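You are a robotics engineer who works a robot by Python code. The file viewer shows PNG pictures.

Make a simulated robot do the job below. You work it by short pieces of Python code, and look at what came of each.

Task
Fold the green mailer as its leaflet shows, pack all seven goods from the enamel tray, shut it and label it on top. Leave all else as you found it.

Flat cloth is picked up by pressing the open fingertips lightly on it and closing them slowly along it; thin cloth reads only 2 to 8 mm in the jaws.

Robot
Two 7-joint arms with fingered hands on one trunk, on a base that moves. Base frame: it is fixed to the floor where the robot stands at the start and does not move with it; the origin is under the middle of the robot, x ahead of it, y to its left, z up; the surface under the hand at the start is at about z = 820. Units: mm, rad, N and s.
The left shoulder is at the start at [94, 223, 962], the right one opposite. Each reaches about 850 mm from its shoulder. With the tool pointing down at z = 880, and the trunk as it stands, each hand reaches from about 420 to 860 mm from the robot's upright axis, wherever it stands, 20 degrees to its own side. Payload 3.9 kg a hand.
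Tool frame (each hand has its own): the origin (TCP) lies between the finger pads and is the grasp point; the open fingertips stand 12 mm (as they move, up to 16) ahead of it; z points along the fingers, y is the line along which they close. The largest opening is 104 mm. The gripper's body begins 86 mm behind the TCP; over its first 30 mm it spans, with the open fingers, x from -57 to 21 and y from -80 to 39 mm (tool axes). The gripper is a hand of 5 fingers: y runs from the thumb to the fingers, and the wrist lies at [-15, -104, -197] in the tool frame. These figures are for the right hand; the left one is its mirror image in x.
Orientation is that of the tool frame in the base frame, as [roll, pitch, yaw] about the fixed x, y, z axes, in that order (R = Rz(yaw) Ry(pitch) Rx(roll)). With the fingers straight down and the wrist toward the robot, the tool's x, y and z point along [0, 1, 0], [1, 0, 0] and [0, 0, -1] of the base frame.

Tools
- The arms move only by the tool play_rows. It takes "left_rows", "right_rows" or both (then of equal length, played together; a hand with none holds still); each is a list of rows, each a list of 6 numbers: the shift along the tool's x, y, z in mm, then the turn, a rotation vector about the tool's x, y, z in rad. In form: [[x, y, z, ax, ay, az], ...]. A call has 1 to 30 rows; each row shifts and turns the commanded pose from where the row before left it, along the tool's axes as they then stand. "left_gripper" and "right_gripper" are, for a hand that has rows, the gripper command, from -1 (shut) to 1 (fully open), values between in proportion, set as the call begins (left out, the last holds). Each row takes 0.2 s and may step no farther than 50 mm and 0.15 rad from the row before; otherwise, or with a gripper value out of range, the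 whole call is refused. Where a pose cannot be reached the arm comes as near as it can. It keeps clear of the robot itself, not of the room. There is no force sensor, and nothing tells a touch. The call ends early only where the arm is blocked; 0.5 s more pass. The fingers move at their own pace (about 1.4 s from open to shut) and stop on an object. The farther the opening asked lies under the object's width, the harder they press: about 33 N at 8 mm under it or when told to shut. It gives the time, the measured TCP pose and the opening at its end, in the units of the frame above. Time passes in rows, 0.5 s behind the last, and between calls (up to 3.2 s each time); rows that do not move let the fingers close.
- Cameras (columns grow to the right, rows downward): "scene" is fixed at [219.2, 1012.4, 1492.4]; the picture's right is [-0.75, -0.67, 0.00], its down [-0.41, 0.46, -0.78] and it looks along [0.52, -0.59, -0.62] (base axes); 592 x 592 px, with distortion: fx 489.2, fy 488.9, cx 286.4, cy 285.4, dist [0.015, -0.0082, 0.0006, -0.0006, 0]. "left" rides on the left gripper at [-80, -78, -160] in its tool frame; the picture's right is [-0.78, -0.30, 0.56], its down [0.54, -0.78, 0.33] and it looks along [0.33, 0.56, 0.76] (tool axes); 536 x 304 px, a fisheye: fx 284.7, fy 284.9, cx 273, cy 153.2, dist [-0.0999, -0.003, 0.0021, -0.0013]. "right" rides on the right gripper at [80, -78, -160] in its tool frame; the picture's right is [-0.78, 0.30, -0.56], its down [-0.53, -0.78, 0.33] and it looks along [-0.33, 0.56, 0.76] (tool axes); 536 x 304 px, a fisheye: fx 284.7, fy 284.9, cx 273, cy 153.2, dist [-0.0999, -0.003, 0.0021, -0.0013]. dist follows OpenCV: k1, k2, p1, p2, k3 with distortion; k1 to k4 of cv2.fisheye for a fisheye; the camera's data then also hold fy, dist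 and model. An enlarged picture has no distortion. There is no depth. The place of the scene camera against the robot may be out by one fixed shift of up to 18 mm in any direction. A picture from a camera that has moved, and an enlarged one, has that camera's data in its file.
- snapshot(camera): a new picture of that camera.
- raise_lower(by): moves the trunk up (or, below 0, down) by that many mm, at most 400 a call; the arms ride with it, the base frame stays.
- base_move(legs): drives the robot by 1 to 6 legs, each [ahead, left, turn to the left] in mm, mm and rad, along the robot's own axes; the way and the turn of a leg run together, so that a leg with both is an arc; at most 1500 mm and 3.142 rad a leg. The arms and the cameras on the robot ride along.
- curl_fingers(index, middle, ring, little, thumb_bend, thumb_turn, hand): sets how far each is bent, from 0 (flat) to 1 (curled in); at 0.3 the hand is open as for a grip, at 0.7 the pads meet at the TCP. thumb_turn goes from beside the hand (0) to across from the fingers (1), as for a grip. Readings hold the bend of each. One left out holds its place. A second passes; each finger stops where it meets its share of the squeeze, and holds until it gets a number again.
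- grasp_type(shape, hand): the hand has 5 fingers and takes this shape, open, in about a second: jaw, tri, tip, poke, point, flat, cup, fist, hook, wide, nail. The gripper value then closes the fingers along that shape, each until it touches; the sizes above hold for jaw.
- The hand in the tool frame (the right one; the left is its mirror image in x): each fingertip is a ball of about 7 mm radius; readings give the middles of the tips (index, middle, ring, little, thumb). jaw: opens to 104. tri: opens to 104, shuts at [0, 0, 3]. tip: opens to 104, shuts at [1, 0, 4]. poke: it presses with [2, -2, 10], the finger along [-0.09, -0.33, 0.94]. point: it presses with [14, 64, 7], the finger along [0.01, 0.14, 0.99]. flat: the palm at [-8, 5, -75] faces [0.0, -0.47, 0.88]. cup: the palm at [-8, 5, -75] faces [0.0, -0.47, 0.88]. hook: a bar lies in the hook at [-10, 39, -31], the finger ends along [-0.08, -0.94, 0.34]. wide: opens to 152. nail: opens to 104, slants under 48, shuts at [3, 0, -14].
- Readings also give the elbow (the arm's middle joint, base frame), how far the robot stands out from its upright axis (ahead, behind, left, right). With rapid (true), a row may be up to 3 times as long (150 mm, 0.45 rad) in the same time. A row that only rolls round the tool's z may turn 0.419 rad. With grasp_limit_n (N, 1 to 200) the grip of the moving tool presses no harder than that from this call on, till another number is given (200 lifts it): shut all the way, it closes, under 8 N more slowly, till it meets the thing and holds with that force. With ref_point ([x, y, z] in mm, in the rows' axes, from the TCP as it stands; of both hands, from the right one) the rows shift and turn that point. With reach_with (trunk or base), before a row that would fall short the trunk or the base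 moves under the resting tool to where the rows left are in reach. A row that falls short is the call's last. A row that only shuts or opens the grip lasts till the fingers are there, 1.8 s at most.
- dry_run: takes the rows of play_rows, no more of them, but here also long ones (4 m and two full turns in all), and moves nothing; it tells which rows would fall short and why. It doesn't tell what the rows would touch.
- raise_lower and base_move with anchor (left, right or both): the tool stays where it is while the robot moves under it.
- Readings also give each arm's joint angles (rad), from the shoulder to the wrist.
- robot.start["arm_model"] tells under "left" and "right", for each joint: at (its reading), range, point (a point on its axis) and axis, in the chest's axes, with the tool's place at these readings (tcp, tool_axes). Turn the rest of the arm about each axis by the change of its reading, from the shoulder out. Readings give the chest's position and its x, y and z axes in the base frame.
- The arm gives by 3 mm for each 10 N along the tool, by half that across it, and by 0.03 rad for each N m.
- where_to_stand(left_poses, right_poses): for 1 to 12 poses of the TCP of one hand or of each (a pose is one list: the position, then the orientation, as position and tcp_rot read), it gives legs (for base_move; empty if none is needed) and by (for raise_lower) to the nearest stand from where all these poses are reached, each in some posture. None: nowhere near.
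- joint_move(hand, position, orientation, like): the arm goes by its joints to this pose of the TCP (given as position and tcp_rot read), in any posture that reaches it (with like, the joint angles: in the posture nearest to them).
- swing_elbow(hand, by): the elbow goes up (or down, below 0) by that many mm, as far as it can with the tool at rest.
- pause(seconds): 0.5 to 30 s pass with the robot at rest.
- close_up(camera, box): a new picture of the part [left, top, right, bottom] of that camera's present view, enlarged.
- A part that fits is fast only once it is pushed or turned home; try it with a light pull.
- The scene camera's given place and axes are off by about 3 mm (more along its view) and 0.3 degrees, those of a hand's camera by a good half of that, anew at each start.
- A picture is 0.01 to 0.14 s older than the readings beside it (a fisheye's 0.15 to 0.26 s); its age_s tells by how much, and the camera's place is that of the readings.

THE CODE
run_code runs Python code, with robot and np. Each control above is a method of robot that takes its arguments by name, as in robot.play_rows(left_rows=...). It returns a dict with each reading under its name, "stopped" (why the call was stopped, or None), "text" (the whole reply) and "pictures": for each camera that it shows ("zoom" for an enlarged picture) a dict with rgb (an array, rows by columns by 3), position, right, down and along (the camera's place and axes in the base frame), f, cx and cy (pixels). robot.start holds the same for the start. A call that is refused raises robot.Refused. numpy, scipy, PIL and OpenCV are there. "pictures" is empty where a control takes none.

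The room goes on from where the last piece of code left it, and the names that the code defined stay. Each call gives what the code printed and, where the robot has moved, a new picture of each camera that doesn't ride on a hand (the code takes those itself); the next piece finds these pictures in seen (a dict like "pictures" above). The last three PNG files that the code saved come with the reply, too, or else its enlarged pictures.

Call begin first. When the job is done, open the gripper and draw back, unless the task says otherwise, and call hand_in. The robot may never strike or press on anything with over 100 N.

Request:
begin()

```text
The code runs in /workdir/runs/start0.
t: 0.0
left_position: [358.2, 439.5, 1030.0]
left_tcp_rot: [-3.141, 0.002, 1.573]
left_gripper_width: 103.8
left_shape: jaw
left_bend: [0.3, 0.3, 0.3, 0.3, 0.3, 0.97]
left_fingertips: [[-6.4, 57.9, 2.4], [10.5, 59.1, 3.3], [28.6, 60.0, -0.6], [42.2, 57.2, -18.9], [-0.2, -59.2, 2.2]]
left_joint angles: [1.185, 1.868, -0.075, 1.955, 1.902, -1.618, 0.347]
left_elbow: [33.8, 537.0, 1036.8]
right_position: [434.9, 44.4, 989.6]
right_tcp_rot: [-3.14, 0.001, 1.57]
right_gripper_width: 103.9
right_shape: jaw
right_bend: [0.3, 0.3, 0.3, 0.3, 0.3, 0.97]
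right_fingertips: [[6.4, 58.0, 3.7], [-11.2, 59.1, 4.2], [-27.9, 59.1, 0.2], [-43.1, 57.2, -18.8], [-0.1, -58.5, 1.7]]
right_joint angles: [2.44, 0.206, -1.365, 1.854, -1.59, 1.773, -1.503]
right_elbow: [366.3, -271.8, 1138.1]
trunk travel left (down, up): [-100.0, 291.0]
robot x, y, heading: [2.8, -0.9, -0.003]
stands out: [511.0, 446.0, 611.0, 327.0]
chest position: [57.9, 2.4, 972.5]
chest axes: [[0.9549, -0.0006, -0.2968], [0.0, 1.0, -0.0021], [0.2968, 0.002, 0.9549]]
at 0 s; pictures: scene
```

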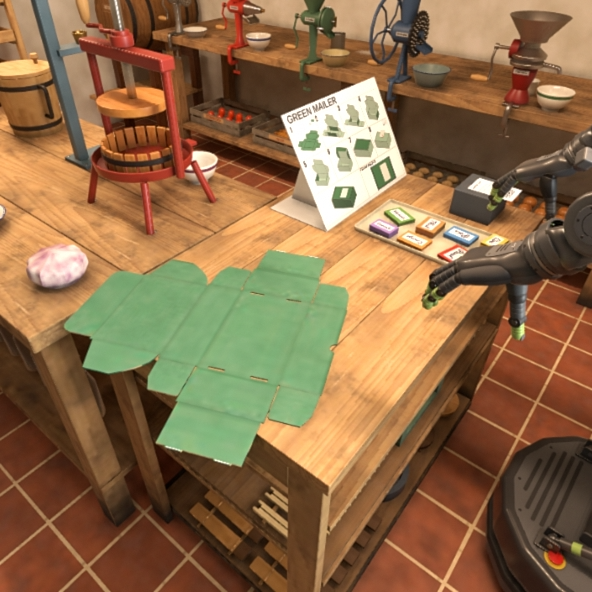

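```python
from PIL import Image
import json
def save(p,name):
    Image.fromarray(p['rgb']).save(name)
r=robot.close_up(camera='scene',box=[270,70,420,230]); save(r['pictures']['zoom'],'a.png')
print({k:(v if k!='rgb' else v.shape) for k,v in r['pictures']['zoom'].items()})
r=robot.close_up(camera='scene',box=[340,150,540,290]); save(r['pictures']['zoom'],'b.png')
r=robot.close_up(camera='scene',box=[55,220,365,480]); save(r['pictures']['zoom'],'c.png')
print(robot.start.keys())
print(robot.start['arm_model'])
print({k:(v if k!='rgb' else v.shape) for k,v in robot.start['pictures']['scene'].items()})
```

```text
{'position': array([ 219.2, 1012.4, 1492.4]), 'right': array([-0.7466, -0.6653,  0.    ]), 'down': array([-0.4126,  0.463 , -0.7845]), 'along': array([ 0.5219, -0.5857, -0.6201]), 'f': 1812.6, 'cx': 79.0, 'cy': 797.2, 'age_s': 0.029, 'rgb': (592, 592, 3)}
dict_keys(['stopped', 'text', 't', 'left_position', 'left_tcp_rot', 'left_gripper_width', 'left_shape', 'left_bend', 'left_fingertips', 'left_joint angles', 'left_elbow', 'right_position', 'right_tcp_rot', 'right_gripper_width', 'right_shape', 'right_bend', 'right_fingertips', 'right_joint angles', 'right_elbow', 'trunk travel left (down, up)', 'robot x, y, heading', 'stands out', 'chest position', 'chest axes', 'pictures', 'arm_model'])
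{'left': {'at': [1.18525, 1.86768, -0.07557, 1.95564, 1.90241, -1.61757, 0.34697], 'range': [[-1.15192, 2.96706], [-0.40143, 2.56563], [-2.56563, 2.56563], [0.03491, 2.51327], [-2.86234, 2.86234], [-2.00713, 2.00713], [-3.00197, 3.00197]], 'point': [[38.4, 151.5, 0.6], [38.3, 221.0, 0.8], [11.6, 315.0, 11.7], [-41.9, 534.6, 55.2], [5.8, 519.6, 140.5], [110.7, 449.7, 302.9], [155.4, 449.8, 270.9]], 'axis': [[0.0006, -1.0, -0.002], [0.3747, -0.0016, 0.9272], [0.2718, -0.9559, -0.1115], [0.8556, 0.293, -0.4267], [-0.5103, 0.3398, -0.79], [-0.1968, -0.9404, -0.2773], [-0.8124, -0.0019, 0.5831]], 'slides': [False, False, False, False, False, False, False], 'tcp': [269.2, 435.1, 145.8], 'tool_axes': [[-0.0016, 1.0, 0.0011], [0.9546, 0.0012, 0.2979], [0.2979, 0.0015, -0.9546]]}, 'right': {'at': [2.44032, 0.20543, -1.36485, 1.85302, -1.59017, 1.77291, -1.50325], 'range': [[-1.15192, 2.96706], [-0.40143, 2.56563], [-2.56563, 2.56563], [0.03491, 2.51327], [-2.86234, 2.86234], [-2.00713, 2.00713], [-3.00197, 3.00197]], 'point': [[38.6, -155.6, 0.0], [38.6, -225.1, -0.1], [100.6, -245.2, 73.4], [244.7, -273.1, 250.8], [237.0, -177.2, 273.2], [195.3, 23.7, 286.9], [239.9, 23.8, 254.7]], 'axis': [[0.0006, -1.0, -0.002], [0.7649, 0.0018, -0.6442], [0.6307, -0.2052, 0.7484], [-0.7755, -0.2019, 0.5982], [-0.2029, 0.9769, 0.0666], [-0.5827, -0.0658, -0.81], [0.8116, 0.0029, -0.5842]], 'slides': [False, False, False, False, False, False, False], 'tcp': [353.5, 39.4, 129.5], 'tool_axes': [[-0.0013, 1.0, 0.0031], [0.955, 0.0003, 0.2966], [0.2966, 0.0033, -0.955]]}}
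{'position': array([ 219.2, 1012.4, 1492.4]), 'right': array([-0.7466, -0.6653,  0.    ]), 'down': array([-0.4126,  0.463 , -0.7845]), 'along': array([ 0.5219, -0.5857, -0.6201]), 'f': 489.2, 'cx': 286.4, 'cy': 285.4, 'fy': 488.9, 'dist': array([ 0.015 , -0.0082,  0.0006, -0.0006,  0.    ]), 'model': 'radial', 'age_s': 0.029, 'rgb': (592, 592, 3)}
at 0 s; pictures: a.png, b.png, c.png
```

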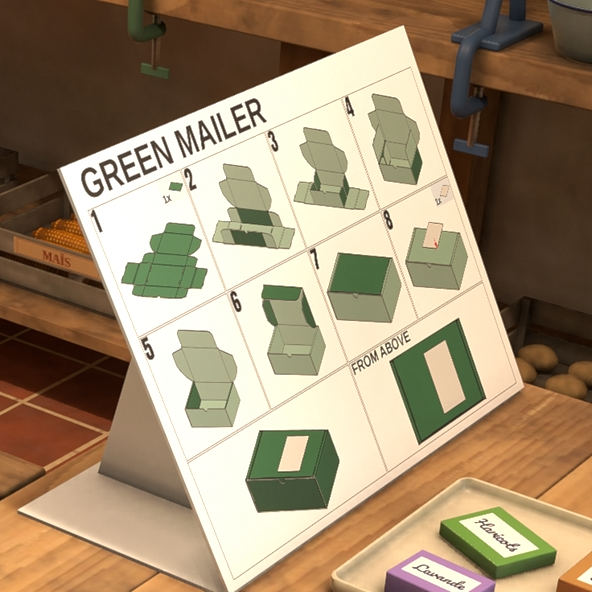

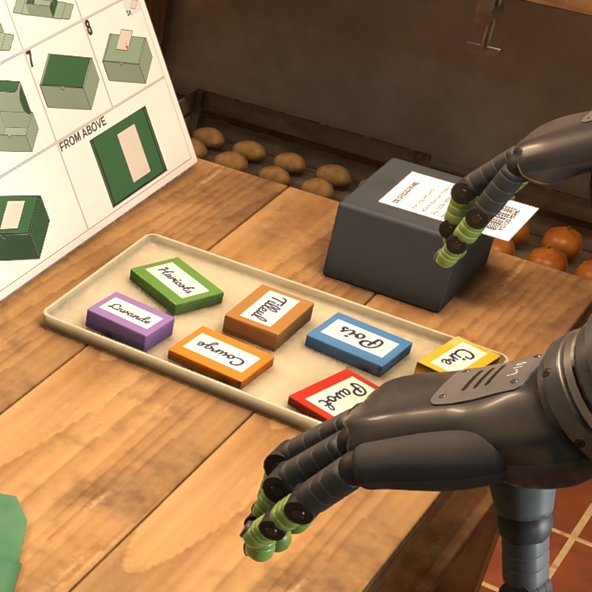

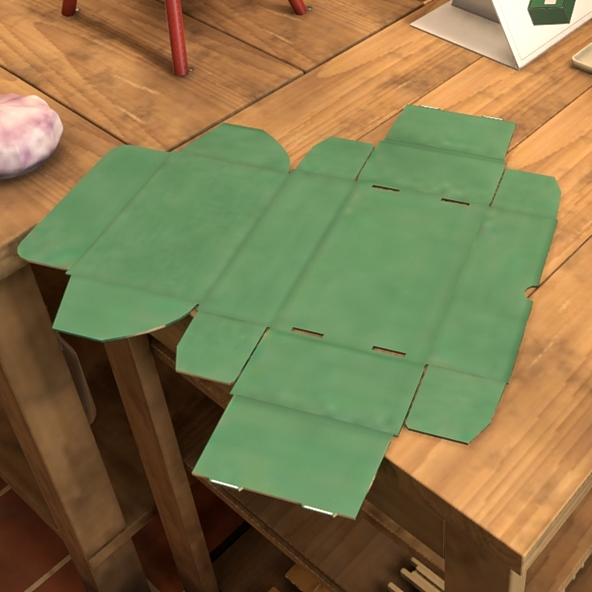

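```python
r=robot.close_up(camera='scene',box=[295,100,345,160]); save(r['pictures']['zoom'],'a.png')
r=robot.close_up(camera='scene',box=[335,85,390,140]); save(r['pictures']['zoom'],'b.png')
r=robot.close_up(camera='scene',box=[305,130,365,190]); save(r['pictures']['zoom'],'c.png')
```

```text
at 0 s; pictures: a.png, b.png, c.png
```

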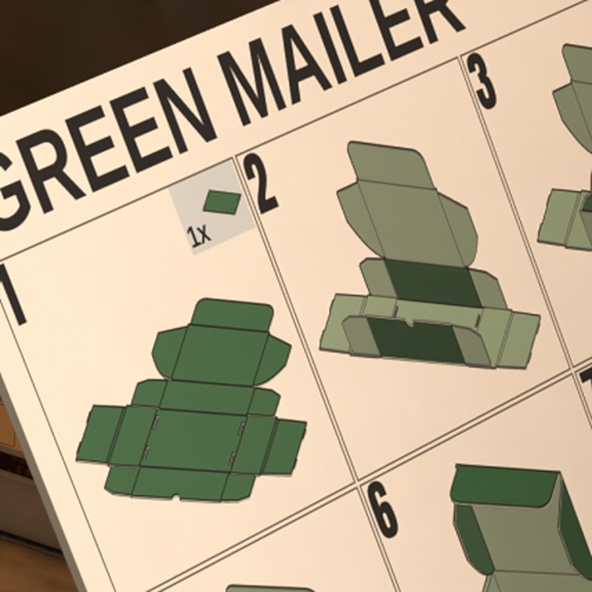

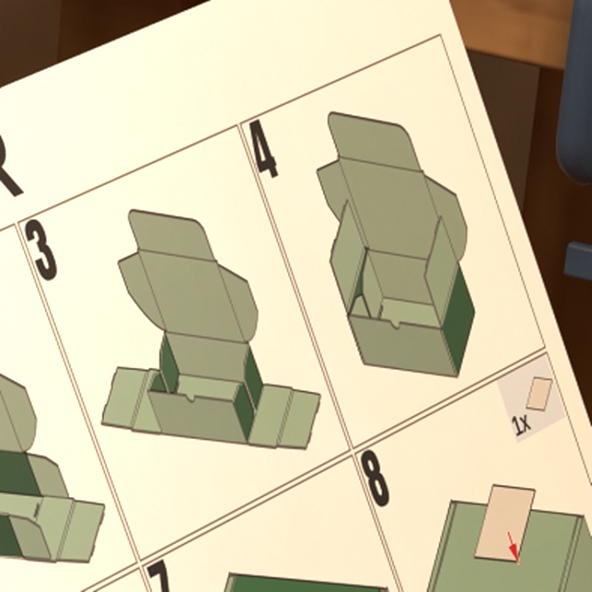

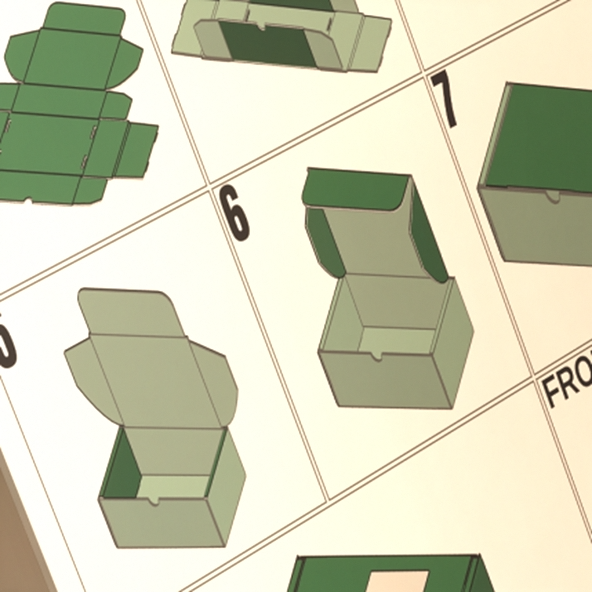

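```python
r=robot.close_up(camera='scene',box=[350,112,405,167]); save(r['pictures']['zoom'],'a.png')
r=robot.close_up(camera='scene',box=[325,140,405,220]); save(r['pictures']['zoom'],'b.png')
r=robot.close_up(camera='scene',box=[445,160,530,235]); save(r['pictures']['zoom'],'c.png')
```

```text
at 0 s; pictures: a.png, b.png, c.png
```

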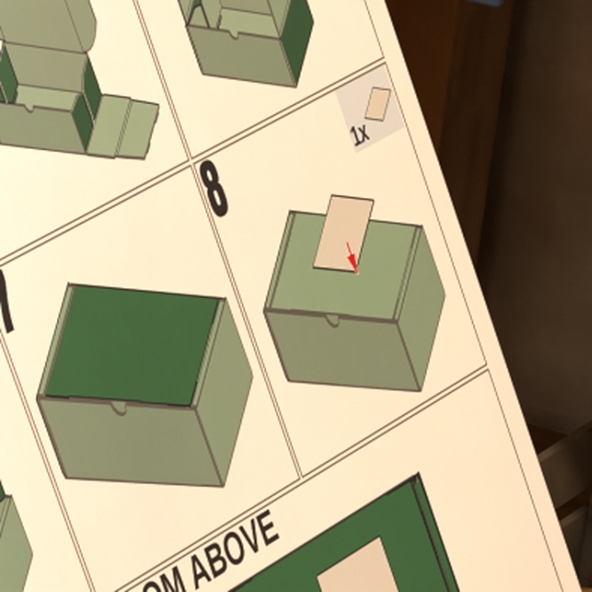

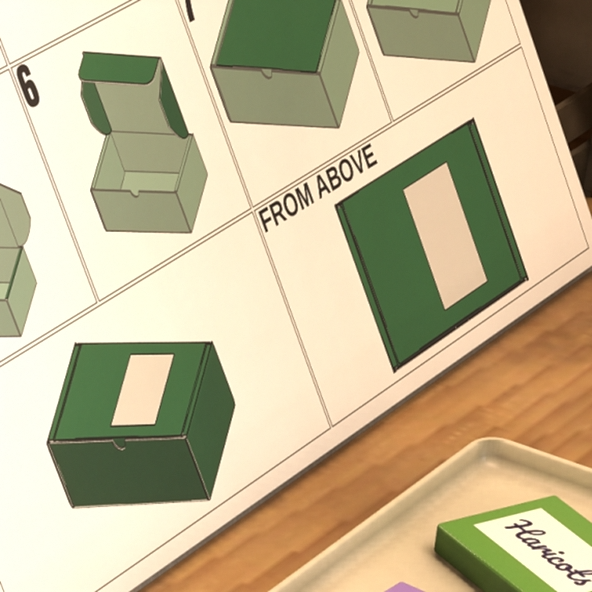

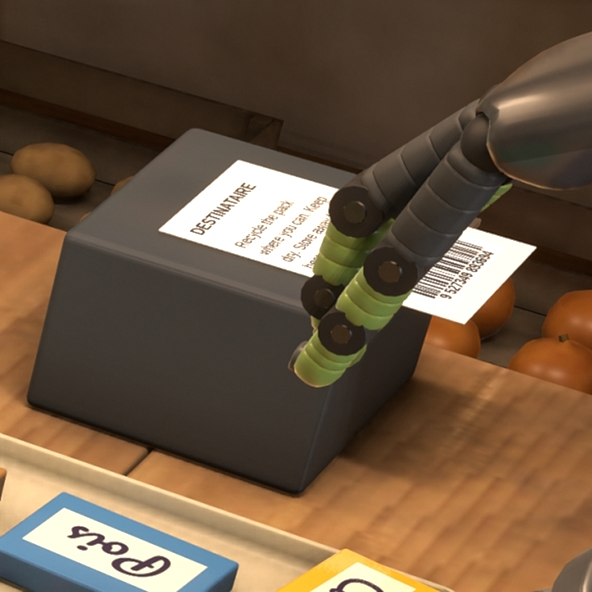

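```python
import cv2
from scipy.spatial.transform import Rotation as Rot
def ray(p,u,v):
    f=p['f']; fy=p.get('fy',f)
    if p.get('dist') is not None and np.any(p.get('dist')):
        K=np.array([[f,0,p['cx']],[0,fy,p['cy']],[0,0,1.]])
        pt=np.array([[[u,v]]],float)
        if len(p['dist'])==4:
            x,y=cv2.fisheye.undistortPoints(pt,K,np.array(p['dist'],float))[0,0]
        else:
            x,y=cv2.undistortPoints(pt,K,np.array(p['dist'],float))[0,0]
    else:
        x=(u-p['cx'])/f; y=(v-p['cy'])/fy
    d=x*np.array(p['right'])+y*np.array(p['down'])+np.array(p['along'])
    return np.array(p['position'],float),d/np.linalg.norm(d)
def onz(p,u,v,z):
    o,d=ray(p,u,v); return o+d*(z-o[2])/d[2]
def proj(p,P):
    P=np.atleast_2d(np.array(P,float))-np.array(p['position'])
    c=np.stack([P@np.array(p['right']),P@np.array(p['down']),P@np.array(p['along'])],1)
    f=p['f']; fy=p.get('fy',f)
    K=np.array([[f,0,p['cx']],[0,fy,p['cy']],[0,0,1.]])
    if p.get('dist') is not None and np.any(p.get('dist')):
        if len(p['dist'])==4:
            r=np.hypot(c[:,0],c[:,1]); th=np.arctan2(r,c[:,2]); k=p['dist']
            td=th*(1+k[0]*th**2+k[1]*th**4+k[2]*th**6+k[3]*th**8)
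            s=td/np.maximum(r,1e-9)
            return np.stack([f*s*c[:,0]+p['cx'],fy*s*c[:,1]+p['cy']],1)
        return cv2.projectPoints(c,np.zeros(3),np.zeros(3),K,np.array(p['dist'],float))[0][:,0]
    return np.stack([f*c[:,0]/c[:,2]+p['cx'],fy*c[:,1]/c[:,2]+p['cy']],1)
def tri(obs):
    A=np.zeros((3,3));b=np.zeros(3)
    rs=[ray(*o) for o in obs]
    for o,d in rs:
        M=np.eye(3)-np.outer(d,d);A+=M;b+=M@o
    X=np.linalg.solve(A,b)
    return X,[float(np.linalg.norm(np.cross(X-o,d))) for o,d in rs]
def snap(c):
    return robot.snapshot(camera=c)['pictures'][c]
def zoom(c,box):
    return robot.close_up(camera=c,box=[int(b) for b in box])['pictures']['zoom']
def saveup(p,name,s=2):
    im=Image.fromarray(p['rgb']); im.resize((im.width*s,im.height*s),Image.LANCZOS).save(name)
def ortho(p,z,x0,x1,y0,y1,s=1.5,name=None,grid=50):
    # top view: up = +x, left = +y
    H=int((x1-x0)*s);W=int((y1-y0)*s)
    xs=x1-(np.arange(H)+.5)/s; ys=y1-(np.arange(W)+.5)/s
    X,Y=np.meshgrid(xs,ys,indexing='ij')
    P=np.stack([X.ravel(),Y.ravel(),np.full(X.size,z)],1)
    uv=proj(p,P).astype(np.float32).reshape(H,W,2)
    im=cv2.remap(p['rgb'],uv[...,0],uv[...,1],cv2.INTER_CUBIC)
    im=np.ascontiguousarray(im)
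    if grid:
        for x in range(int(np.ceil(x0/grid))*grid,int(x1)+1,grid):
            r=int((x1-x)*s); cv2.line(im,(0,r),(12,r),(255,255,0),1); cv2.putText(im,str(x),(14,r+4),0,0.4,(255,255,0),1)
            for y in range(int(np.ceil(y0/grid))*grid,int(y1)+1,grid):
                c=int((y1-y)*s); cv2.drawMarker(im,(c,r),(255,255,0),cv2.MARKER_CROSS,5,1)
        for y in range(int(np.ceil(y0/grid))*grid,int(y1)+1,grid):
            c=int((y1-y)*s); cv2.putText(im,str(y),(c-12,12),0,0.4,(255,255,0),1)
    if name: Image.fromarray(im).save(name)
    return im
np.set_printoptions(precision=1,suppress=True,linewidth=150)
S0=robot.start['pictures']['scene']
L=snap('left');R=snap('right')
saveup(L,'a.png');saveup(R,'b.png')
ortho(S0,820,250,1150,-450,800,s=0.9,name='c.png',grid=100)
```

```text
at 0 s; pictures: a.png, b.png, c.png
```

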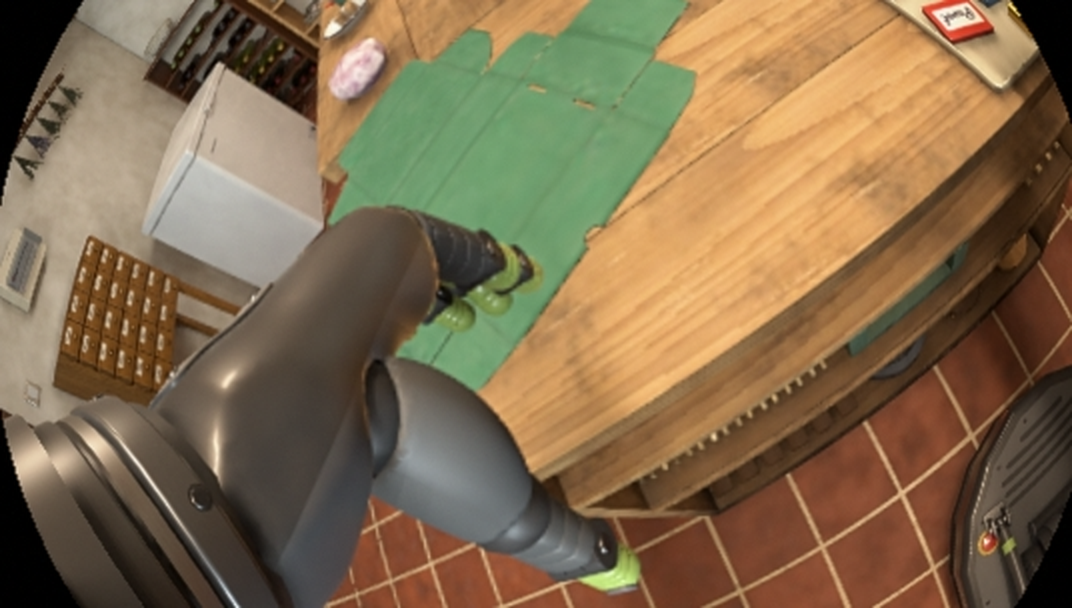

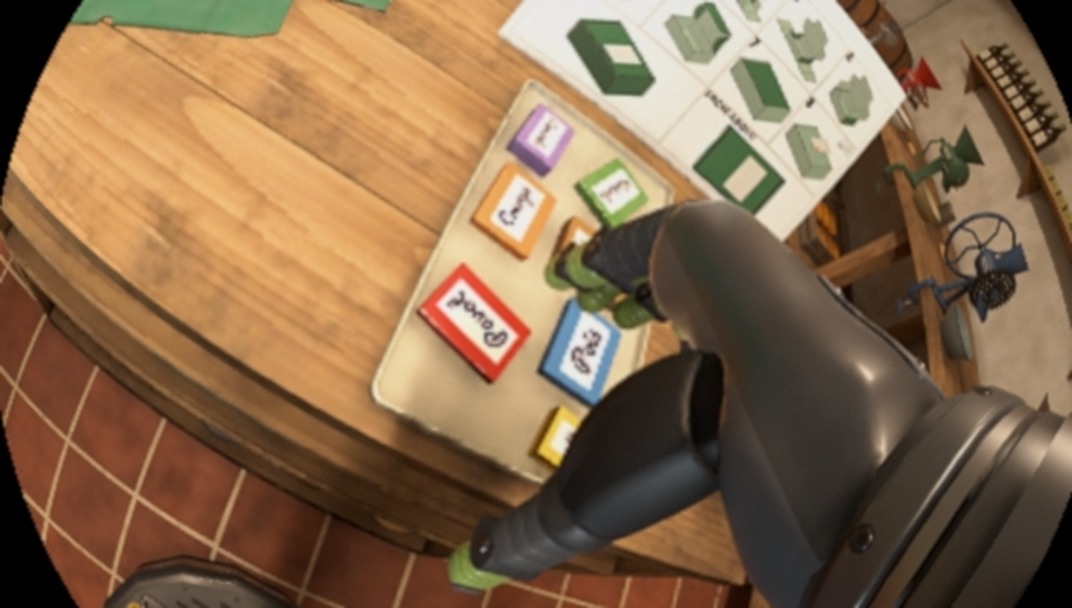

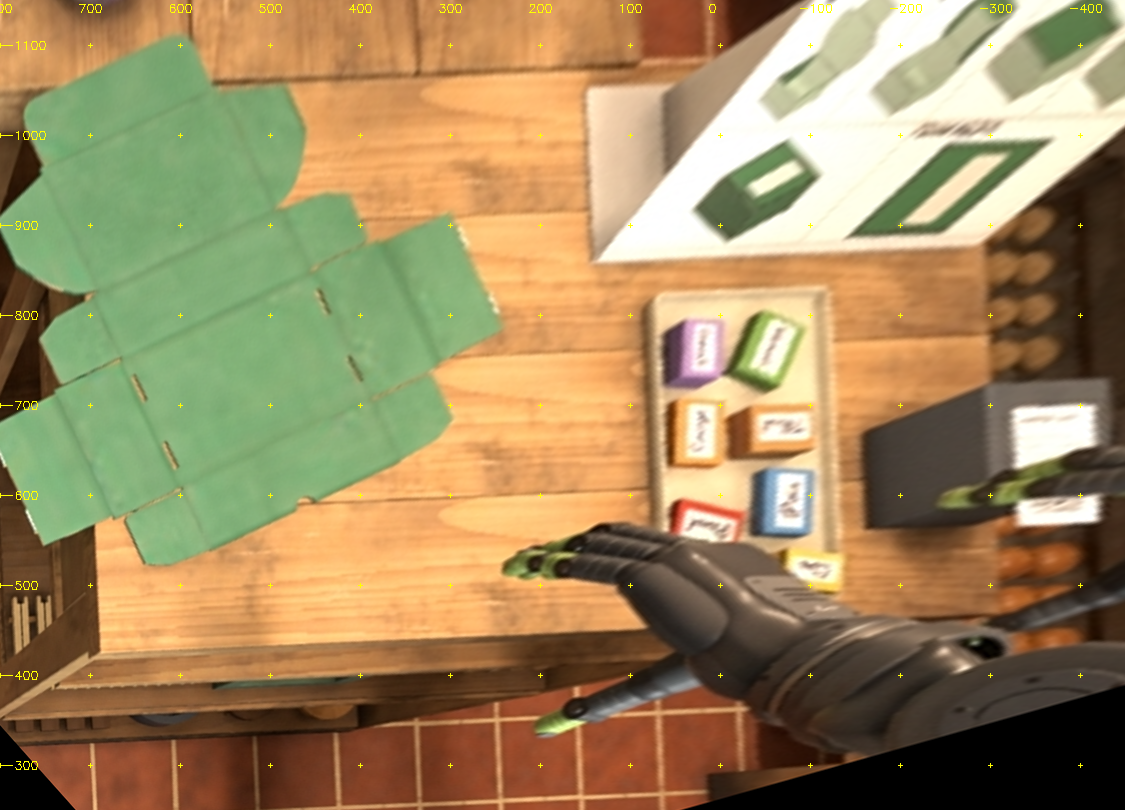

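```python
def mosaic(c,boxes,z,x0,x1,y0,y1,s,name,grid=50,frame=None):
    H=int((x1-x0)*s);W=int((y1-y0)*s)
    xs=x1-(np.arange(H)+.5)/s; ys=y1-(np.arange(W)+.5)/s
    X,Y=np.meshgrid(xs,ys,indexing='ij')
    P=np.stack([X.ravel(),Y.ravel(),np.full(X.size,z)],1)
    if frame is not None:
        o,a=frame; c_,s_=np.cos(a),np.sin(a)
        P=np.stack([o[0]+c_*P[:,0]-s_*P[:,1],o[1]+s_*P[:,0]+c_*P[:,1],P[:,2]],1)
    im=np.zeros((H,W,3),np.uint8)
    for p in boxes:
        uv=proj(p,P).astype(np.float32).reshape(H,W,2)
        h,w=p['rgb'].shape[:2]
        m=(uv[...,0]>1)&(uv[...,0]<w-2)&(uv[...,1]>1)&(uv[...,1]<h-2)
        t=cv2.remap(p['rgb'],uv[...,0],uv[...,1],cv2.INTER_CUBIC); im[m]=t[m]
    if grid:
        for x in range(int(np.ceil(x0/grid))*grid,int(x1)+1,grid):
            r=int((x1-x)*s); cv2.line(im,(0,r),(12,r),(255,255,0),1); cv2.putText(im,str(x),(14,r+4),0,0.4,(255,255,0),1)
            for y in range(int(np.ceil(y0/grid))*grid,int(y1)+1,grid):
                c=int((y1-y)*s); cv2.drawMarker(im,(c,r),(255,255,0),cv2.MARKER_CROSS,5,1)
        for y in range(int(np.ceil(y0/grid))*grid,int(y1)+1,grid):
            c=int((y1-y)*s); cv2.putText(im,str(y),(c-12,12),0,0.4,(255,255,0),1)
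    if name: Image.fromarray(im).save(name)
    return im
ZS=[zoom('scene',b) for b in [[55,240,195,380],[160,235,290,365],[240,235,360,355],[140,330,280,470],[230,320,350,440]]]
mosaic('scene',ZS,823,-230,440,-340,340,1.8,'a.png',frame=((725,515),np.radians(25)))
save(ZS[3],'b.png');save(ZS[2],'c.png')
```

```text
at 0 s; pictures: a.png, b.png, c.png
```

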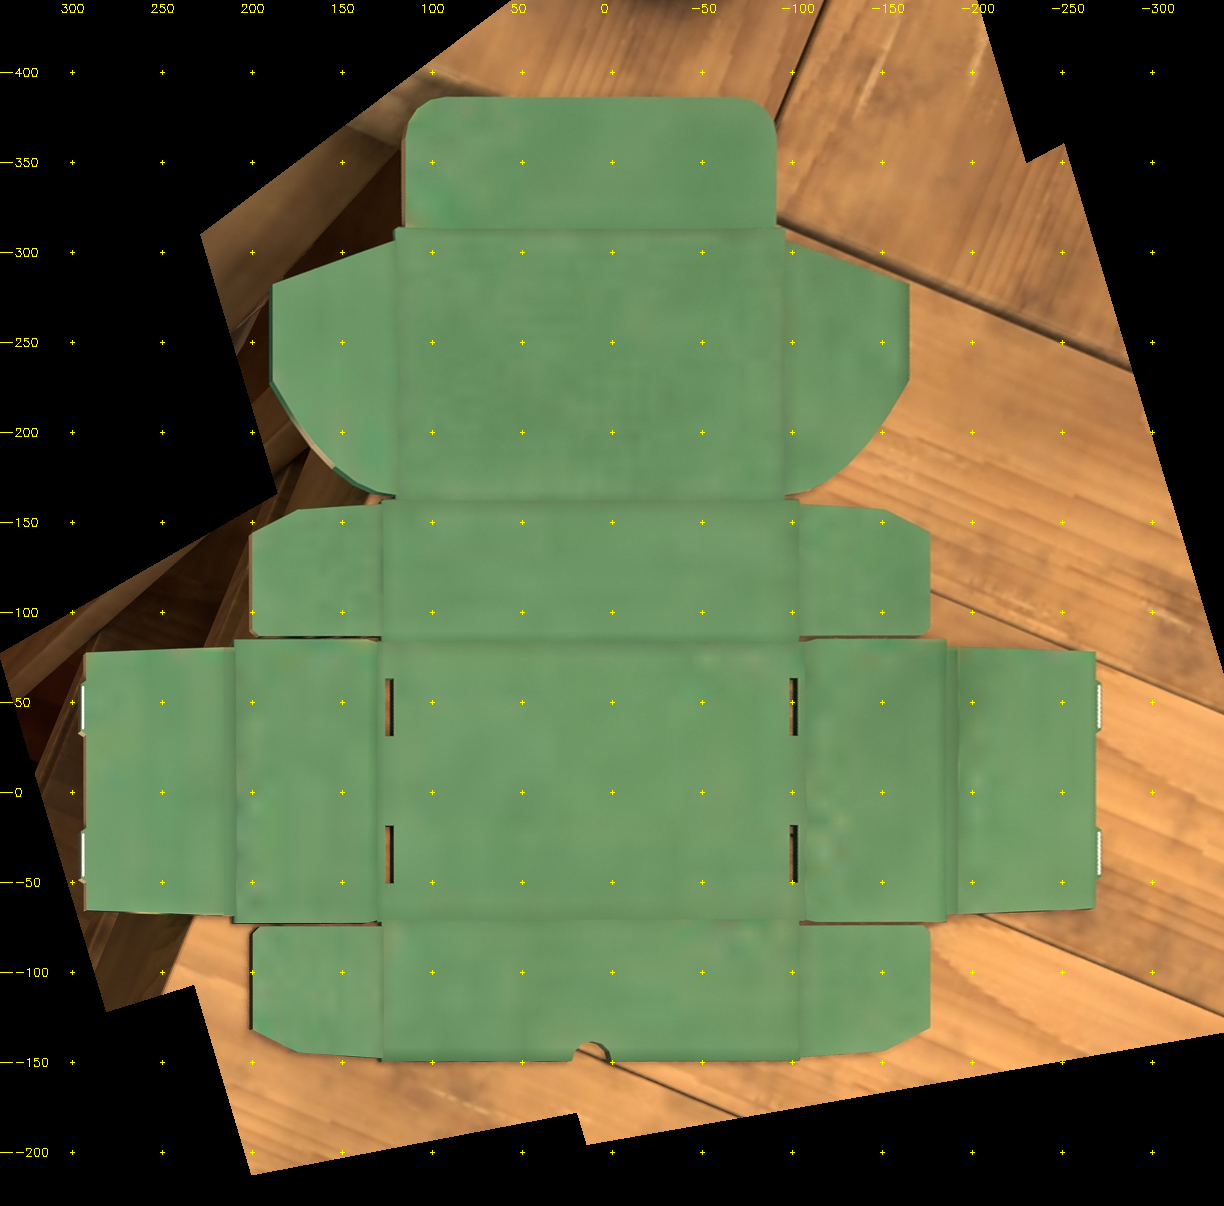

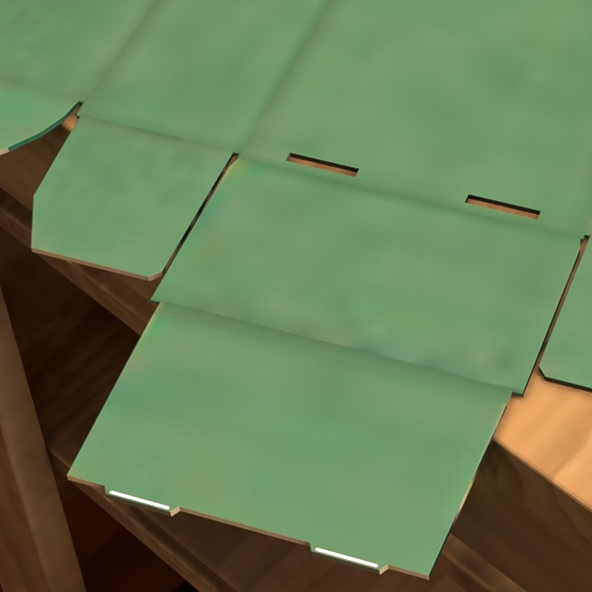

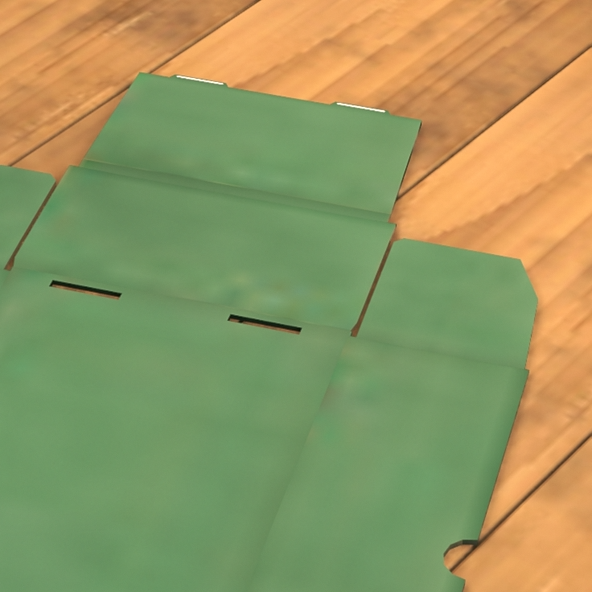

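```python
ST=dict(robot.start)
def upd(r):
    for k,v in r.items():
        if k not in('pictures',): ST[k]=v
    return r
def pose(h):
    return np.array(ST[h+'_position'],float),Rot.from_euler('xyz',ST[h+'_tcp_rot']).as_matrix()
CMD={}
def sync(h=None):
    for k in ([h] if h else ['left','right']): CMD[k]=pose(k)
sync()
D0=np.array([[0,1,0],[1,0,0],[0,0,-1.]]).T
def Rx(a): return Rot.from_euler('x',a,degrees=True).as_matrix()
def Ry(a): return Rot.from_euler('y',a,degrees=True).as_matrix()
def Rz(a): return Rot.from_euler('z',a,degrees=True).as_matrix()
def rpy(R): return [float(x) for x in Rot.from_matrix(R).as_euler('xyz')]
def tips(h):
    p,R=pose(h); return p+np.array(ST[h+'_fingertips'])@R.T
def seglen(a,b,st,sr):
    return max(np.linalg.norm(b[0]-a[0])/st,Rot.from_matrix(a[1].T@b[1]).magnitude()/sr)
def interp(a,b,t):
    return a[0]+(b[0]-a[0])*t, a[1]@Rot.from_rotvec(Rot.from_matrix(a[1].T@b[1]).as_rotvec()*t).as_matrix()
def plan(W,st,sr):
    hs=list(W); n=len(W[hs[0]]); cur={h:CMD[h] for h in hs}; out={h:[] for h in hs}
    for i in range(n):
        tg={h:(np.array(W[h][i][0],float),cur[h][1] if W[h][i][1] is None else W[h][i][1]) for h in hs}
        m=max(1,int(np.ceil(max(seglen(cur[h],tg[h],st,sr) for h in hs)-1e-6)))
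        for h in hs:
            out[h]+=[interp(cur[h],tg[h],(j+1)/m) for j in range(m)]
        cur=tg
    return out
def torows(a,ps):
    rows=[]
    for b in ps:
        rows.append([float(x) for x in np.r_[a[1].T@(b[0]-a[0]),Rot.from_matrix(a[1].T@b[1]).as_rotvec()]]); a=b
    return rows
def norm_w(w):
    if w is None: return None
    return [w] if isinstance(w,tuple) else w
def report(hs):
    for h in hs:
        p,R=pose(h); e=p-CMD[h][0]; er=Rot.from_matrix(CMD[h][1].T@R).magnitude()
        print(h,'at',p,'err',e,'rot %.3f'%er,'w',ST[h+'_gripper_width'])
def go(L=None,R=None,st=35,sr=0.13,lg=None,rg=None,quiet=False,**kw):
    W={h:norm_w(w) for h,w in (('left',L),('right',R)) if w is not None}
    P=plan(W,st,sr); hs=list(W); n=len(P[hs[0]])
    for i in range(0,n,30):
        a=dict(kw)
        for h in hs: a[h+'_rows']=torows(CMD[h],P[h][i:i+30])
        if i==0:
            if lg is not None:a['left_gripper']=lg
            if rg is not None:a['right_gripper']=rg
        r=upd(robot.play_rows(**a))
        for h in hs: CMD[h]=P[h][i:i+30][-1]
        if r['stopped']:
            print('STOPPED',r['stopped']); report(hs)
            for h in hs: sync(h)
            raise RuntimeError('stopped')
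    if not quiet: report(hs)
    return r
def dry(L=None,R=None,st=2000,sr=1.5):
    W={h:norm_w(w) for h,w in (('left',L),('right',R)) if w is not None}
    P=plan(W,st,sr)
    r=robot.dry_run(**{h+'_rows':torows(CMD[h],P[h]) for h in W}); print(r['text']); return r
def curl(h,**k): return upd(robot.curl_fingers(hand=h,**k))
def shape(h,s): return upd(robot.grasp_type(hand=h,shape=s))
FT={}
for b in [0,0.15,0.3,0.45,0.6,0.7,0.85,1.0]:
    r=curl('left',index=b,middle=b,ring=b,little=b,thumb_bend=0.0,thumb_turn=0.0)
    FT[b]=r['left_fingertips']; print(b,r['left_bend'],r['left_fingertips'])
print(r['text'])
```

```text
0 [0.0, 0.0, 0.0, 0.0, 0.1, 0.26] [[-12.2, 95.9, -24.6], [10.8, 105.2, -18.8], [33.2, 99.1, -25.3], [52.8, 77.1, -36.9], [-96.4, -59.2, -56.6]]
0.15 [0.15, 0.15, 0.07, 0.16, 0.0, 0.01] [[-8.2, 79.1, -8.4], [11.6, 85.1, -3.0], [31.4, 89.5, -14.1], [47.4, 66.1, -26.2], [-107.2, -45.3, -89.8]]
0.3 [0.3, 0.3, 0.24, 0.31, 0.0, 0.01] [[-6.5, 59.5, 3.4], [10.6, 58.9, 4.4], [27.8, 67.1, -1.1], [43.6, 54.9, -18.2], [-107.2, -45.3, -89.8]]
0.45 [0.44, 0.45, 0.45, 0.44, 0.0, 0.01] [[-5.9, 41.1, 5.2], [10.3, 39.9, 4.1], [28.3, 40.2, 0.4], [43.0, 40.5, -12.9], [-107.2, -45.3, -89.8]]
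0.6 [0.6, 0.6, 0.6, 0.46, 0.0, 0.01] [[-5.7, 20.2, 3.7], [11.1, 19.5, 3.4], [27.9, 20.6, -0.5], [47.2, 37.3, -10.5], [-107.2, -45.3, -89.8]]
0.7 [0.7, 0.7, 0.7, 0.55, 0.0, 0.01] [[-5.5, 7.5, 2.9], [10.3, 6.6, 3.8], [27.8, 8.6, 0.1], [43.5, 24.7, -8.5], [-107.2, -45.3, -89.8]]
0.85 [0.79, 0.83, 0.82, 0.68, 0.0, 0.01] [[-5.3, -10.9, -12.5], [9.7, -13.2, -22.4], [23.9, -16.3, -24.0], [41.1, 8.4, -10.1], [-107.2, -45.3, -89.8]]
1.0 [0.9, 0.97, 0.95, 0.78, 0.0, 0.01] [[-4.3, -17.6, -36.9], [9.7, -12.1, -53.1], [23.9, -18.1, -55.0], [40.0, -13.0, -20.1], [-107.2, -45.3, -89.8]]
t: 10.6
left_position: [356.8, 438.6, 1030.9]
left_tcp_rot: [-3.139, 0.002, 1.573]
left_gripper_width: 104.6
left_shape: fingers
left_bend: [0.9, 0.97, 0.95, 0.78, 0.0, 0.01]
left_fingertips: [[-4.3, -17.6, -36.9], [9.7, -12.1, -53.1], [23.9, -18.1, -55.0], [40.0, -13.0, -20.1], [-107.2, -45.3, -89.8]]
left_joint angles: [1.173, 1.871, -0.059, 1.955, 1.908, -1.62, 0.351]
left_elbow: [32.7, 536.4, 1038.5]
right_position: [434.7, 44.5, 989.4]
right_tcp_rot: [-3.14, 0.001, 1.57]
right_gripper_width: 103.9
right_shape: jaw
right_bend: [0.3, 0.3, 0.3, 0.3, 0.3, 0.97]
right_fingertips: [[6.4, 58.0, 3.7], [-11.2, 59.1, 4.2], [-27.9, 59.1, 0.2], [-43.1, 57.2, -18.8], [-0.1, -58.5, 1.7]]
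right_joint angles: [2.44, 0.204, -1.365, 1.852, -1.59, 1.773, -1.503]
right_elbow: [363.6, -270.0, 1139.0]
trunk travel left (down, up): [-100.0, 291.0]
robot x, y, heading: [2.8, -0.9, -0.003]
stands out: [510.0, 446.0, 610.0, 327.0]
chest position: [57.8, 2.3, 972.5]
chest axes: [[0.955, -0.0006, -0.2968], [0.0, 1.0, -0.0021], [0.2968, 0.002, 0.955]]
at 11 s; pictures: scene
```

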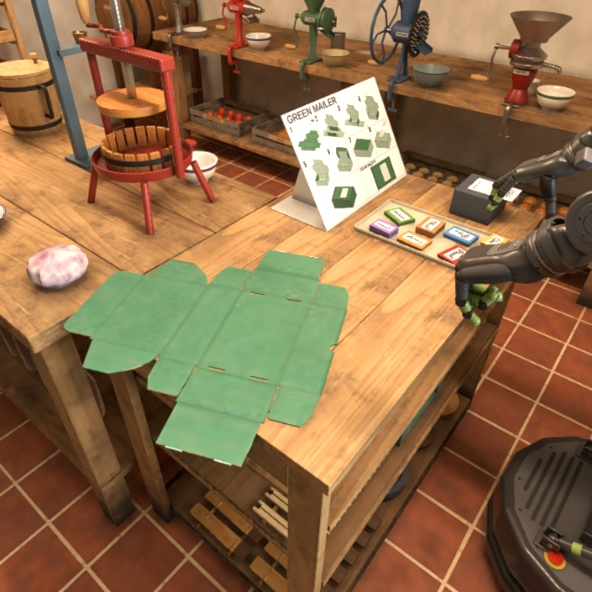

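```python
shape('left','jaw')
R0pic=snap('right'); L0pic=snap('left')
r=upd(robot.base_move(legs=[[-30,450,0]])); print(r['text']); sync()
```

```text
t: 14.8
left_position: [328.6, 888.3, 1029.9]
left_tcp_rot: [-3.141, 0.004, 1.572]
left_gripper_width: 97.7
left_shape: jaw
left_bend: [0.31, 0.3, 0.3, 0.32, 0.34, 0.97]
left_fingertips: [[-5.7, 58.1, 3.3], [11.0, 58.6, 4.3], [27.1, 58.9, 0.4], [42.2, 55.2, -18.3], [0.2, -58.6, 2.1]]
left_joint angles: [1.175, 1.871, -0.061, 1.953, 1.908, -1.62, 0.349]
left_elbow: [5.1, 986.6, 1038.7]
right_position: [404.5, 493.3, 990.4]
right_tcp_rot: [-3.14, 0.003, 1.568]
right_gripper_width: 103.9
right_shape: jaw
right_bend: [0.3, 0.3, 0.3, 0.3, 0.3, 0.97]
right_fingertips: [[6.4, 58.0, 3.7], [-11.2, 59.1, 4.2], [-27.9, 59.1, 0.2], [-43.1, 57.2, -18.8], [-0.1, -58.5, 1.7]]
right_joint angles: [2.44, 0.204, -1.365, 1.852, -1.59, 1.773, -1.503]
right_elbow: [336.3, 175.4, 1138.7]
trunk travel left (down, up): [-100.0, 291.0]
robot x, y, heading: [-31.5, 450.5, -0.003]
stands out: [510.0, 446.0, 611.0, 326.0]
chest position: [26.3, 451.7, 973.6]
chest axes: [[0.955, -0.0024, -0.2967], [0.0018, 1.0, -0.0025], [0.2967, 0.0019, 0.955]]
at 15 s; pictures: scene
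```

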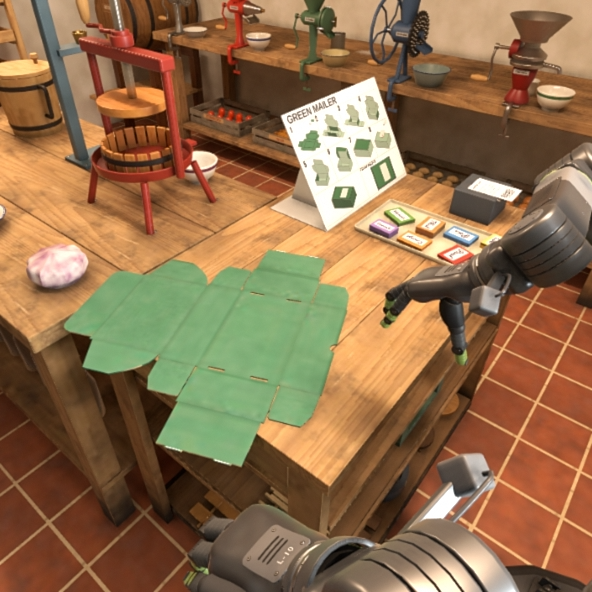

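```python
def planeview(p,o,ax,ay,a0,a1,b0,b1,s=3,name=None,grid=20):
    # image: columns along ax (a0..a1), rows along ay (b0..b1, downward)
    W=int((a1-a0)*s);H=int((b1-b0)*s)
    A,B=np.meshgrid(a0+(np.arange(W)+.5)/s,b0+(np.arange(H)+.5)/s)
    P=o+A.reshape(-1,1)*ax+B.reshape(-1,1)*ay
    uv=proj(p,P).astype(np.float32).reshape(H,W,2)
    im=np.ascontiguousarray(cv2.remap(p['rgb'],uv[...,0],uv[...,1],cv2.INTER_CUBIC))
    for a in range(int(np.ceil(a0/grid))*grid,int(a1)+1,grid):
        c=int((a-a0)*s); cv2.putText(im,str(a),(c-10,12),0,0.35,(0,255,255),1)
        for b in range(int(np.ceil(b0/grid))*grid,int(b1)+1,grid):
            cv2.drawMarker(im,(c,int((b-b0)*s)),(0,255,255),cv2.MARKER_CROSS,4,1)
    for b in range(int(np.ceil(b0/grid))*grid,int(b1)+1,grid):
        cv2.putText(im,str(b),(2,int((b-b0)*s)+4),0,0.35,(0,255,255),1)
    if name: Image.fromarray(im).save(name)
    return im
def zat(P,half,c='scene',ref=None):
    ref=ref or S0
    u,v=proj(ref,P)[0]; h,w=ref['rgb'].shape[:2]
    half=min(half,h//2-1)
    u=np.clip(u,half,w-half);v=np.clip(v,half,h-half)
    return zoom(c,[u-half,v-half,u+half,v+half])
def mark(p,P,name=None,col=(255,0,0),im=None,sz=9):
    im=np.ascontiguousarray(p['rgb'].copy()) if im is None else im
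    for u,v in proj(p,P): cv2.drawMarker(im,(int(round(u)),int(round(v))),col,cv2.MARKER_CROSS,sz,1)
    if name: Image.fromarray(im).save(name)
    return im
pt=np.array([600,480,1000.])
xd=S0['position']-(pt+[0,0,60]); xd/=np.linalg.norm(xd)
yd=np.cross([0,0,-1],xd); yd/=np.linalg.norm(yd); zd=np.cross(xd,yd)
Rs=np.stack([xd,yd,zd],1); print(Rs.round(2).tolist())
dry(R=(pt,Rs))
```

```text
[[-0.49, 0.81, -0.32], [0.68, 0.58, 0.45], [0.55, 0.0, -0.83]]
every row is in reach
right fingertips at the last pose, as now bent (base frame): [[642.0, 518.0, 1001.0], [651.0, 507.0, 991.0], [661.0, 494.0, 985.0], [672.0, 474.0, 993.0], [551.0, 445.0, 999.0]]
at 17 s; pictures: scene
```

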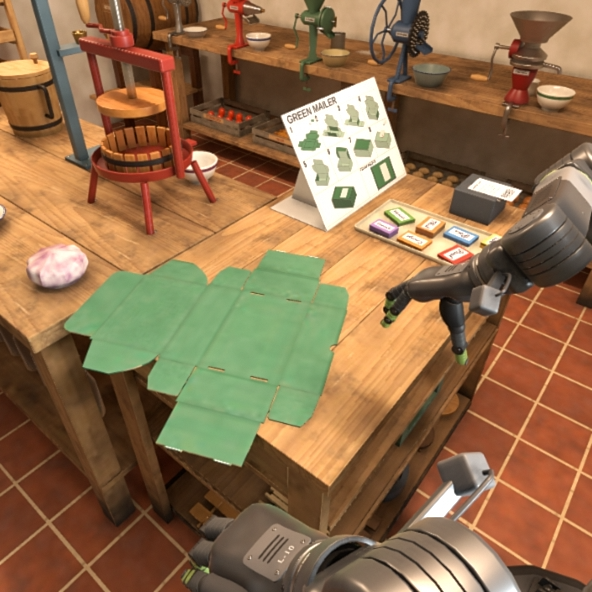

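```python
go(R=(pt,Rs))
def side(h='right'):
    p,R=pose(h); z=zat(p+R@[0,-20,-70],115)
    z2=dict(z); z2['rgb']=mark(z,tips(h))
    return planeview(z2,p,-R[:,1],R[:,2],-130,150,-230,40,s=2.2)
ims=[side()]; CAL=[(zat(pose('right')[0],60),tips('right'))]
mark(CAL[0][0],CAL[0][1],'b.png')
go(R=[(pt,Rs)]*5,rg=-1); go(R=[(pt,Rs)]); ims.append(side())
for s in ['point','poke']:
    shape('right',s); upd(robot.pause(seconds=1)); ims.append(side()); print(s,ST['right_bend'],ST['right_fingertips'])
Image.fromarray(np.vstack([np.hstack(ims[:2]),np.hstack(ims[2:])])).save('a.png')
```

```text
right at [ 599.8  477.5 1000.3] err [-0.2 -2.5  0.3] rot 0.004 w 103.5
right at [ 599.8  477.5 1000.3] err [-0.2 -2.5  0.3] rot 0.004 w 0.0
right at [ 599.8  477.5 1000.4] err [-0.2 -2.5  0.4] rot 0.004 w 0.0
point [0.29, 1.0, 1.0, 1.0, 0.98, 0.87] [[14.1, 63.4, -0.5], [-9.5, -6.8, -58.5], [-24.9, -8.9, -62.8], [-36.7, -9.7, -67.0], [17.7, 30.9, -26.9]]
poke [0.71, 0.93, 0.95, 0.96, 1.0, 1.0] [[2.8, 0.2, 3.6], [-8.9, -3.4, -46.9], [-24.8, -7.5, -55.7], [-37.2, -9.1, -61.9], [6.5, -2.4, -41.1]]
at 33 s; pictures: scene, b.png, a.png
```

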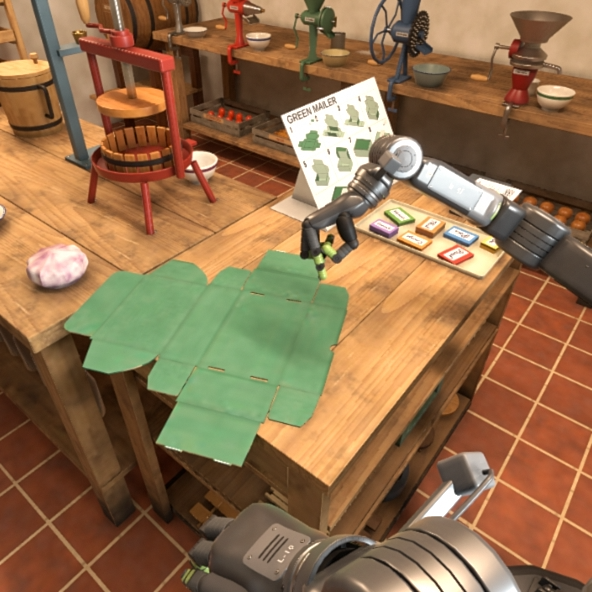

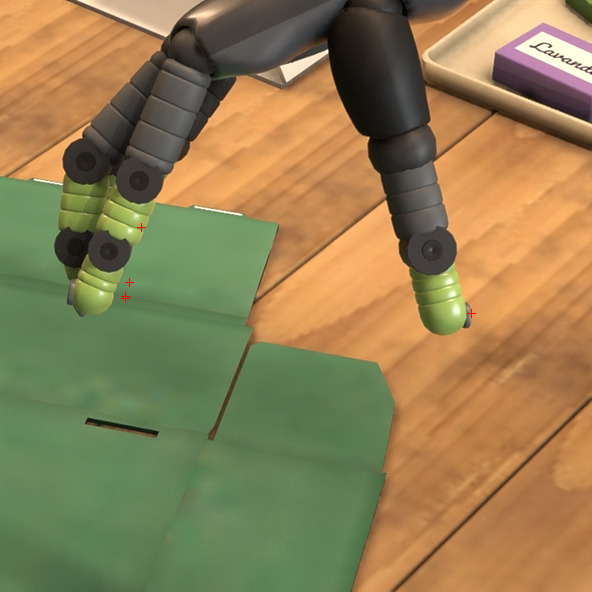

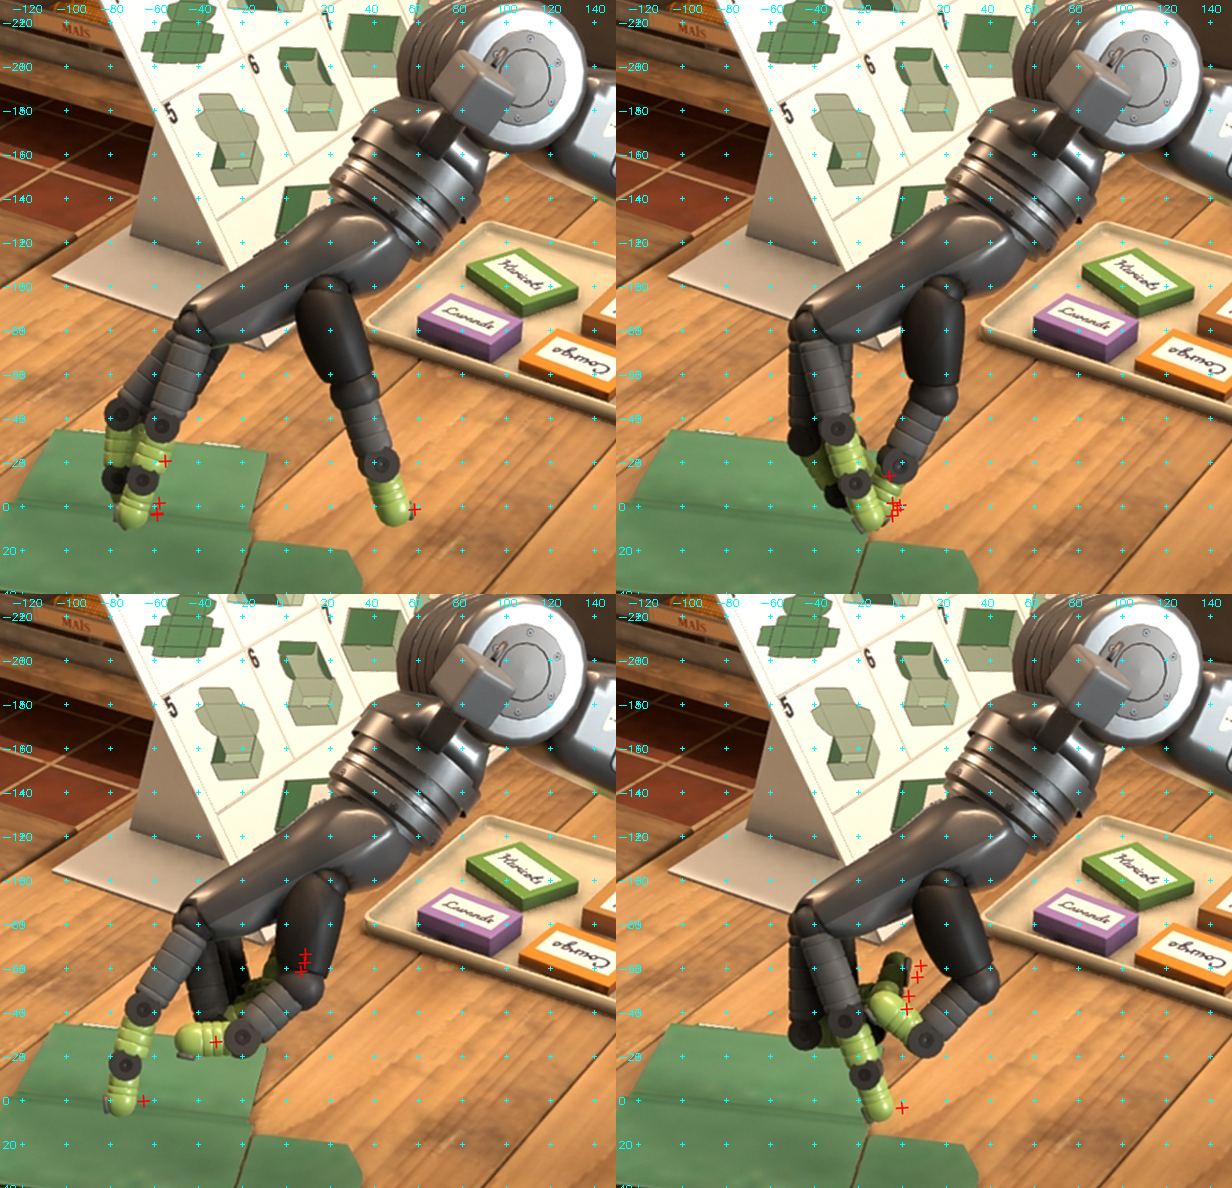

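```python
sync()
CALP=[(700,250,880),(500,300,880),(480,620,880),(680,600,880),(520,620,1150),(650,350,1150)]
CAL=[];ims=[]
for P in CALP:
    go(R=(P,Rz(25)@D0)); upd(robot.pause(seconds=0.6))
    t=tips('right')[0]; z=zat(t,25); CAL.append((z,t))
    ims.append(mark(z,[t])[146:446,96:396])
Image.fromarray(np.vstack([np.hstack(ims[:3]),np.hstack(ims[3:])])).save('a.png')
for z,t in CAL: print(t,proj(z,t),z['f'])
```

```text
right at [687.3 275.8 891.7] err [-12.7  25.8  11.7] rot 0.062 w 0.0
right at [488.1 321.5 904.5] err [-11.9  21.5  24.5] rot 0.062 w 0.0
right at [462.9 640.9 918.7] err [-17.1  20.9  38.7] rot 0.063 w 0.0
right at [656.  624.9 915.1] err [-24.   24.9  35.1] rot 0.061 w 0.0
right at [ 594.3  626.1 1027.5] err [  74.3    6.1 -122.5] rot 0.064 w 0.0
right at [ 696.8  413.6 1010.9] err [  46.8   63.6 -139.1] rot 0.065 w 0.0
[686.2 278.6 888.6] [[302.6 296.4]] 5787.0
[487.7 324.4 901.3] [[306.1 307.2]] 5787.0
[462.7 643.7 915.5] [[305.  298.5]] 5796.7
[655.1 627.6 911.9] [[303.2 307.7]] 5787.0
[ 593.3  629.  1024.7] [[304.5 302.8]] 5787.0
[ 696.3  416.  1007.7] [[301.8 307.3]] 5787.0
at 51 s; pictures: scene, a.png
```

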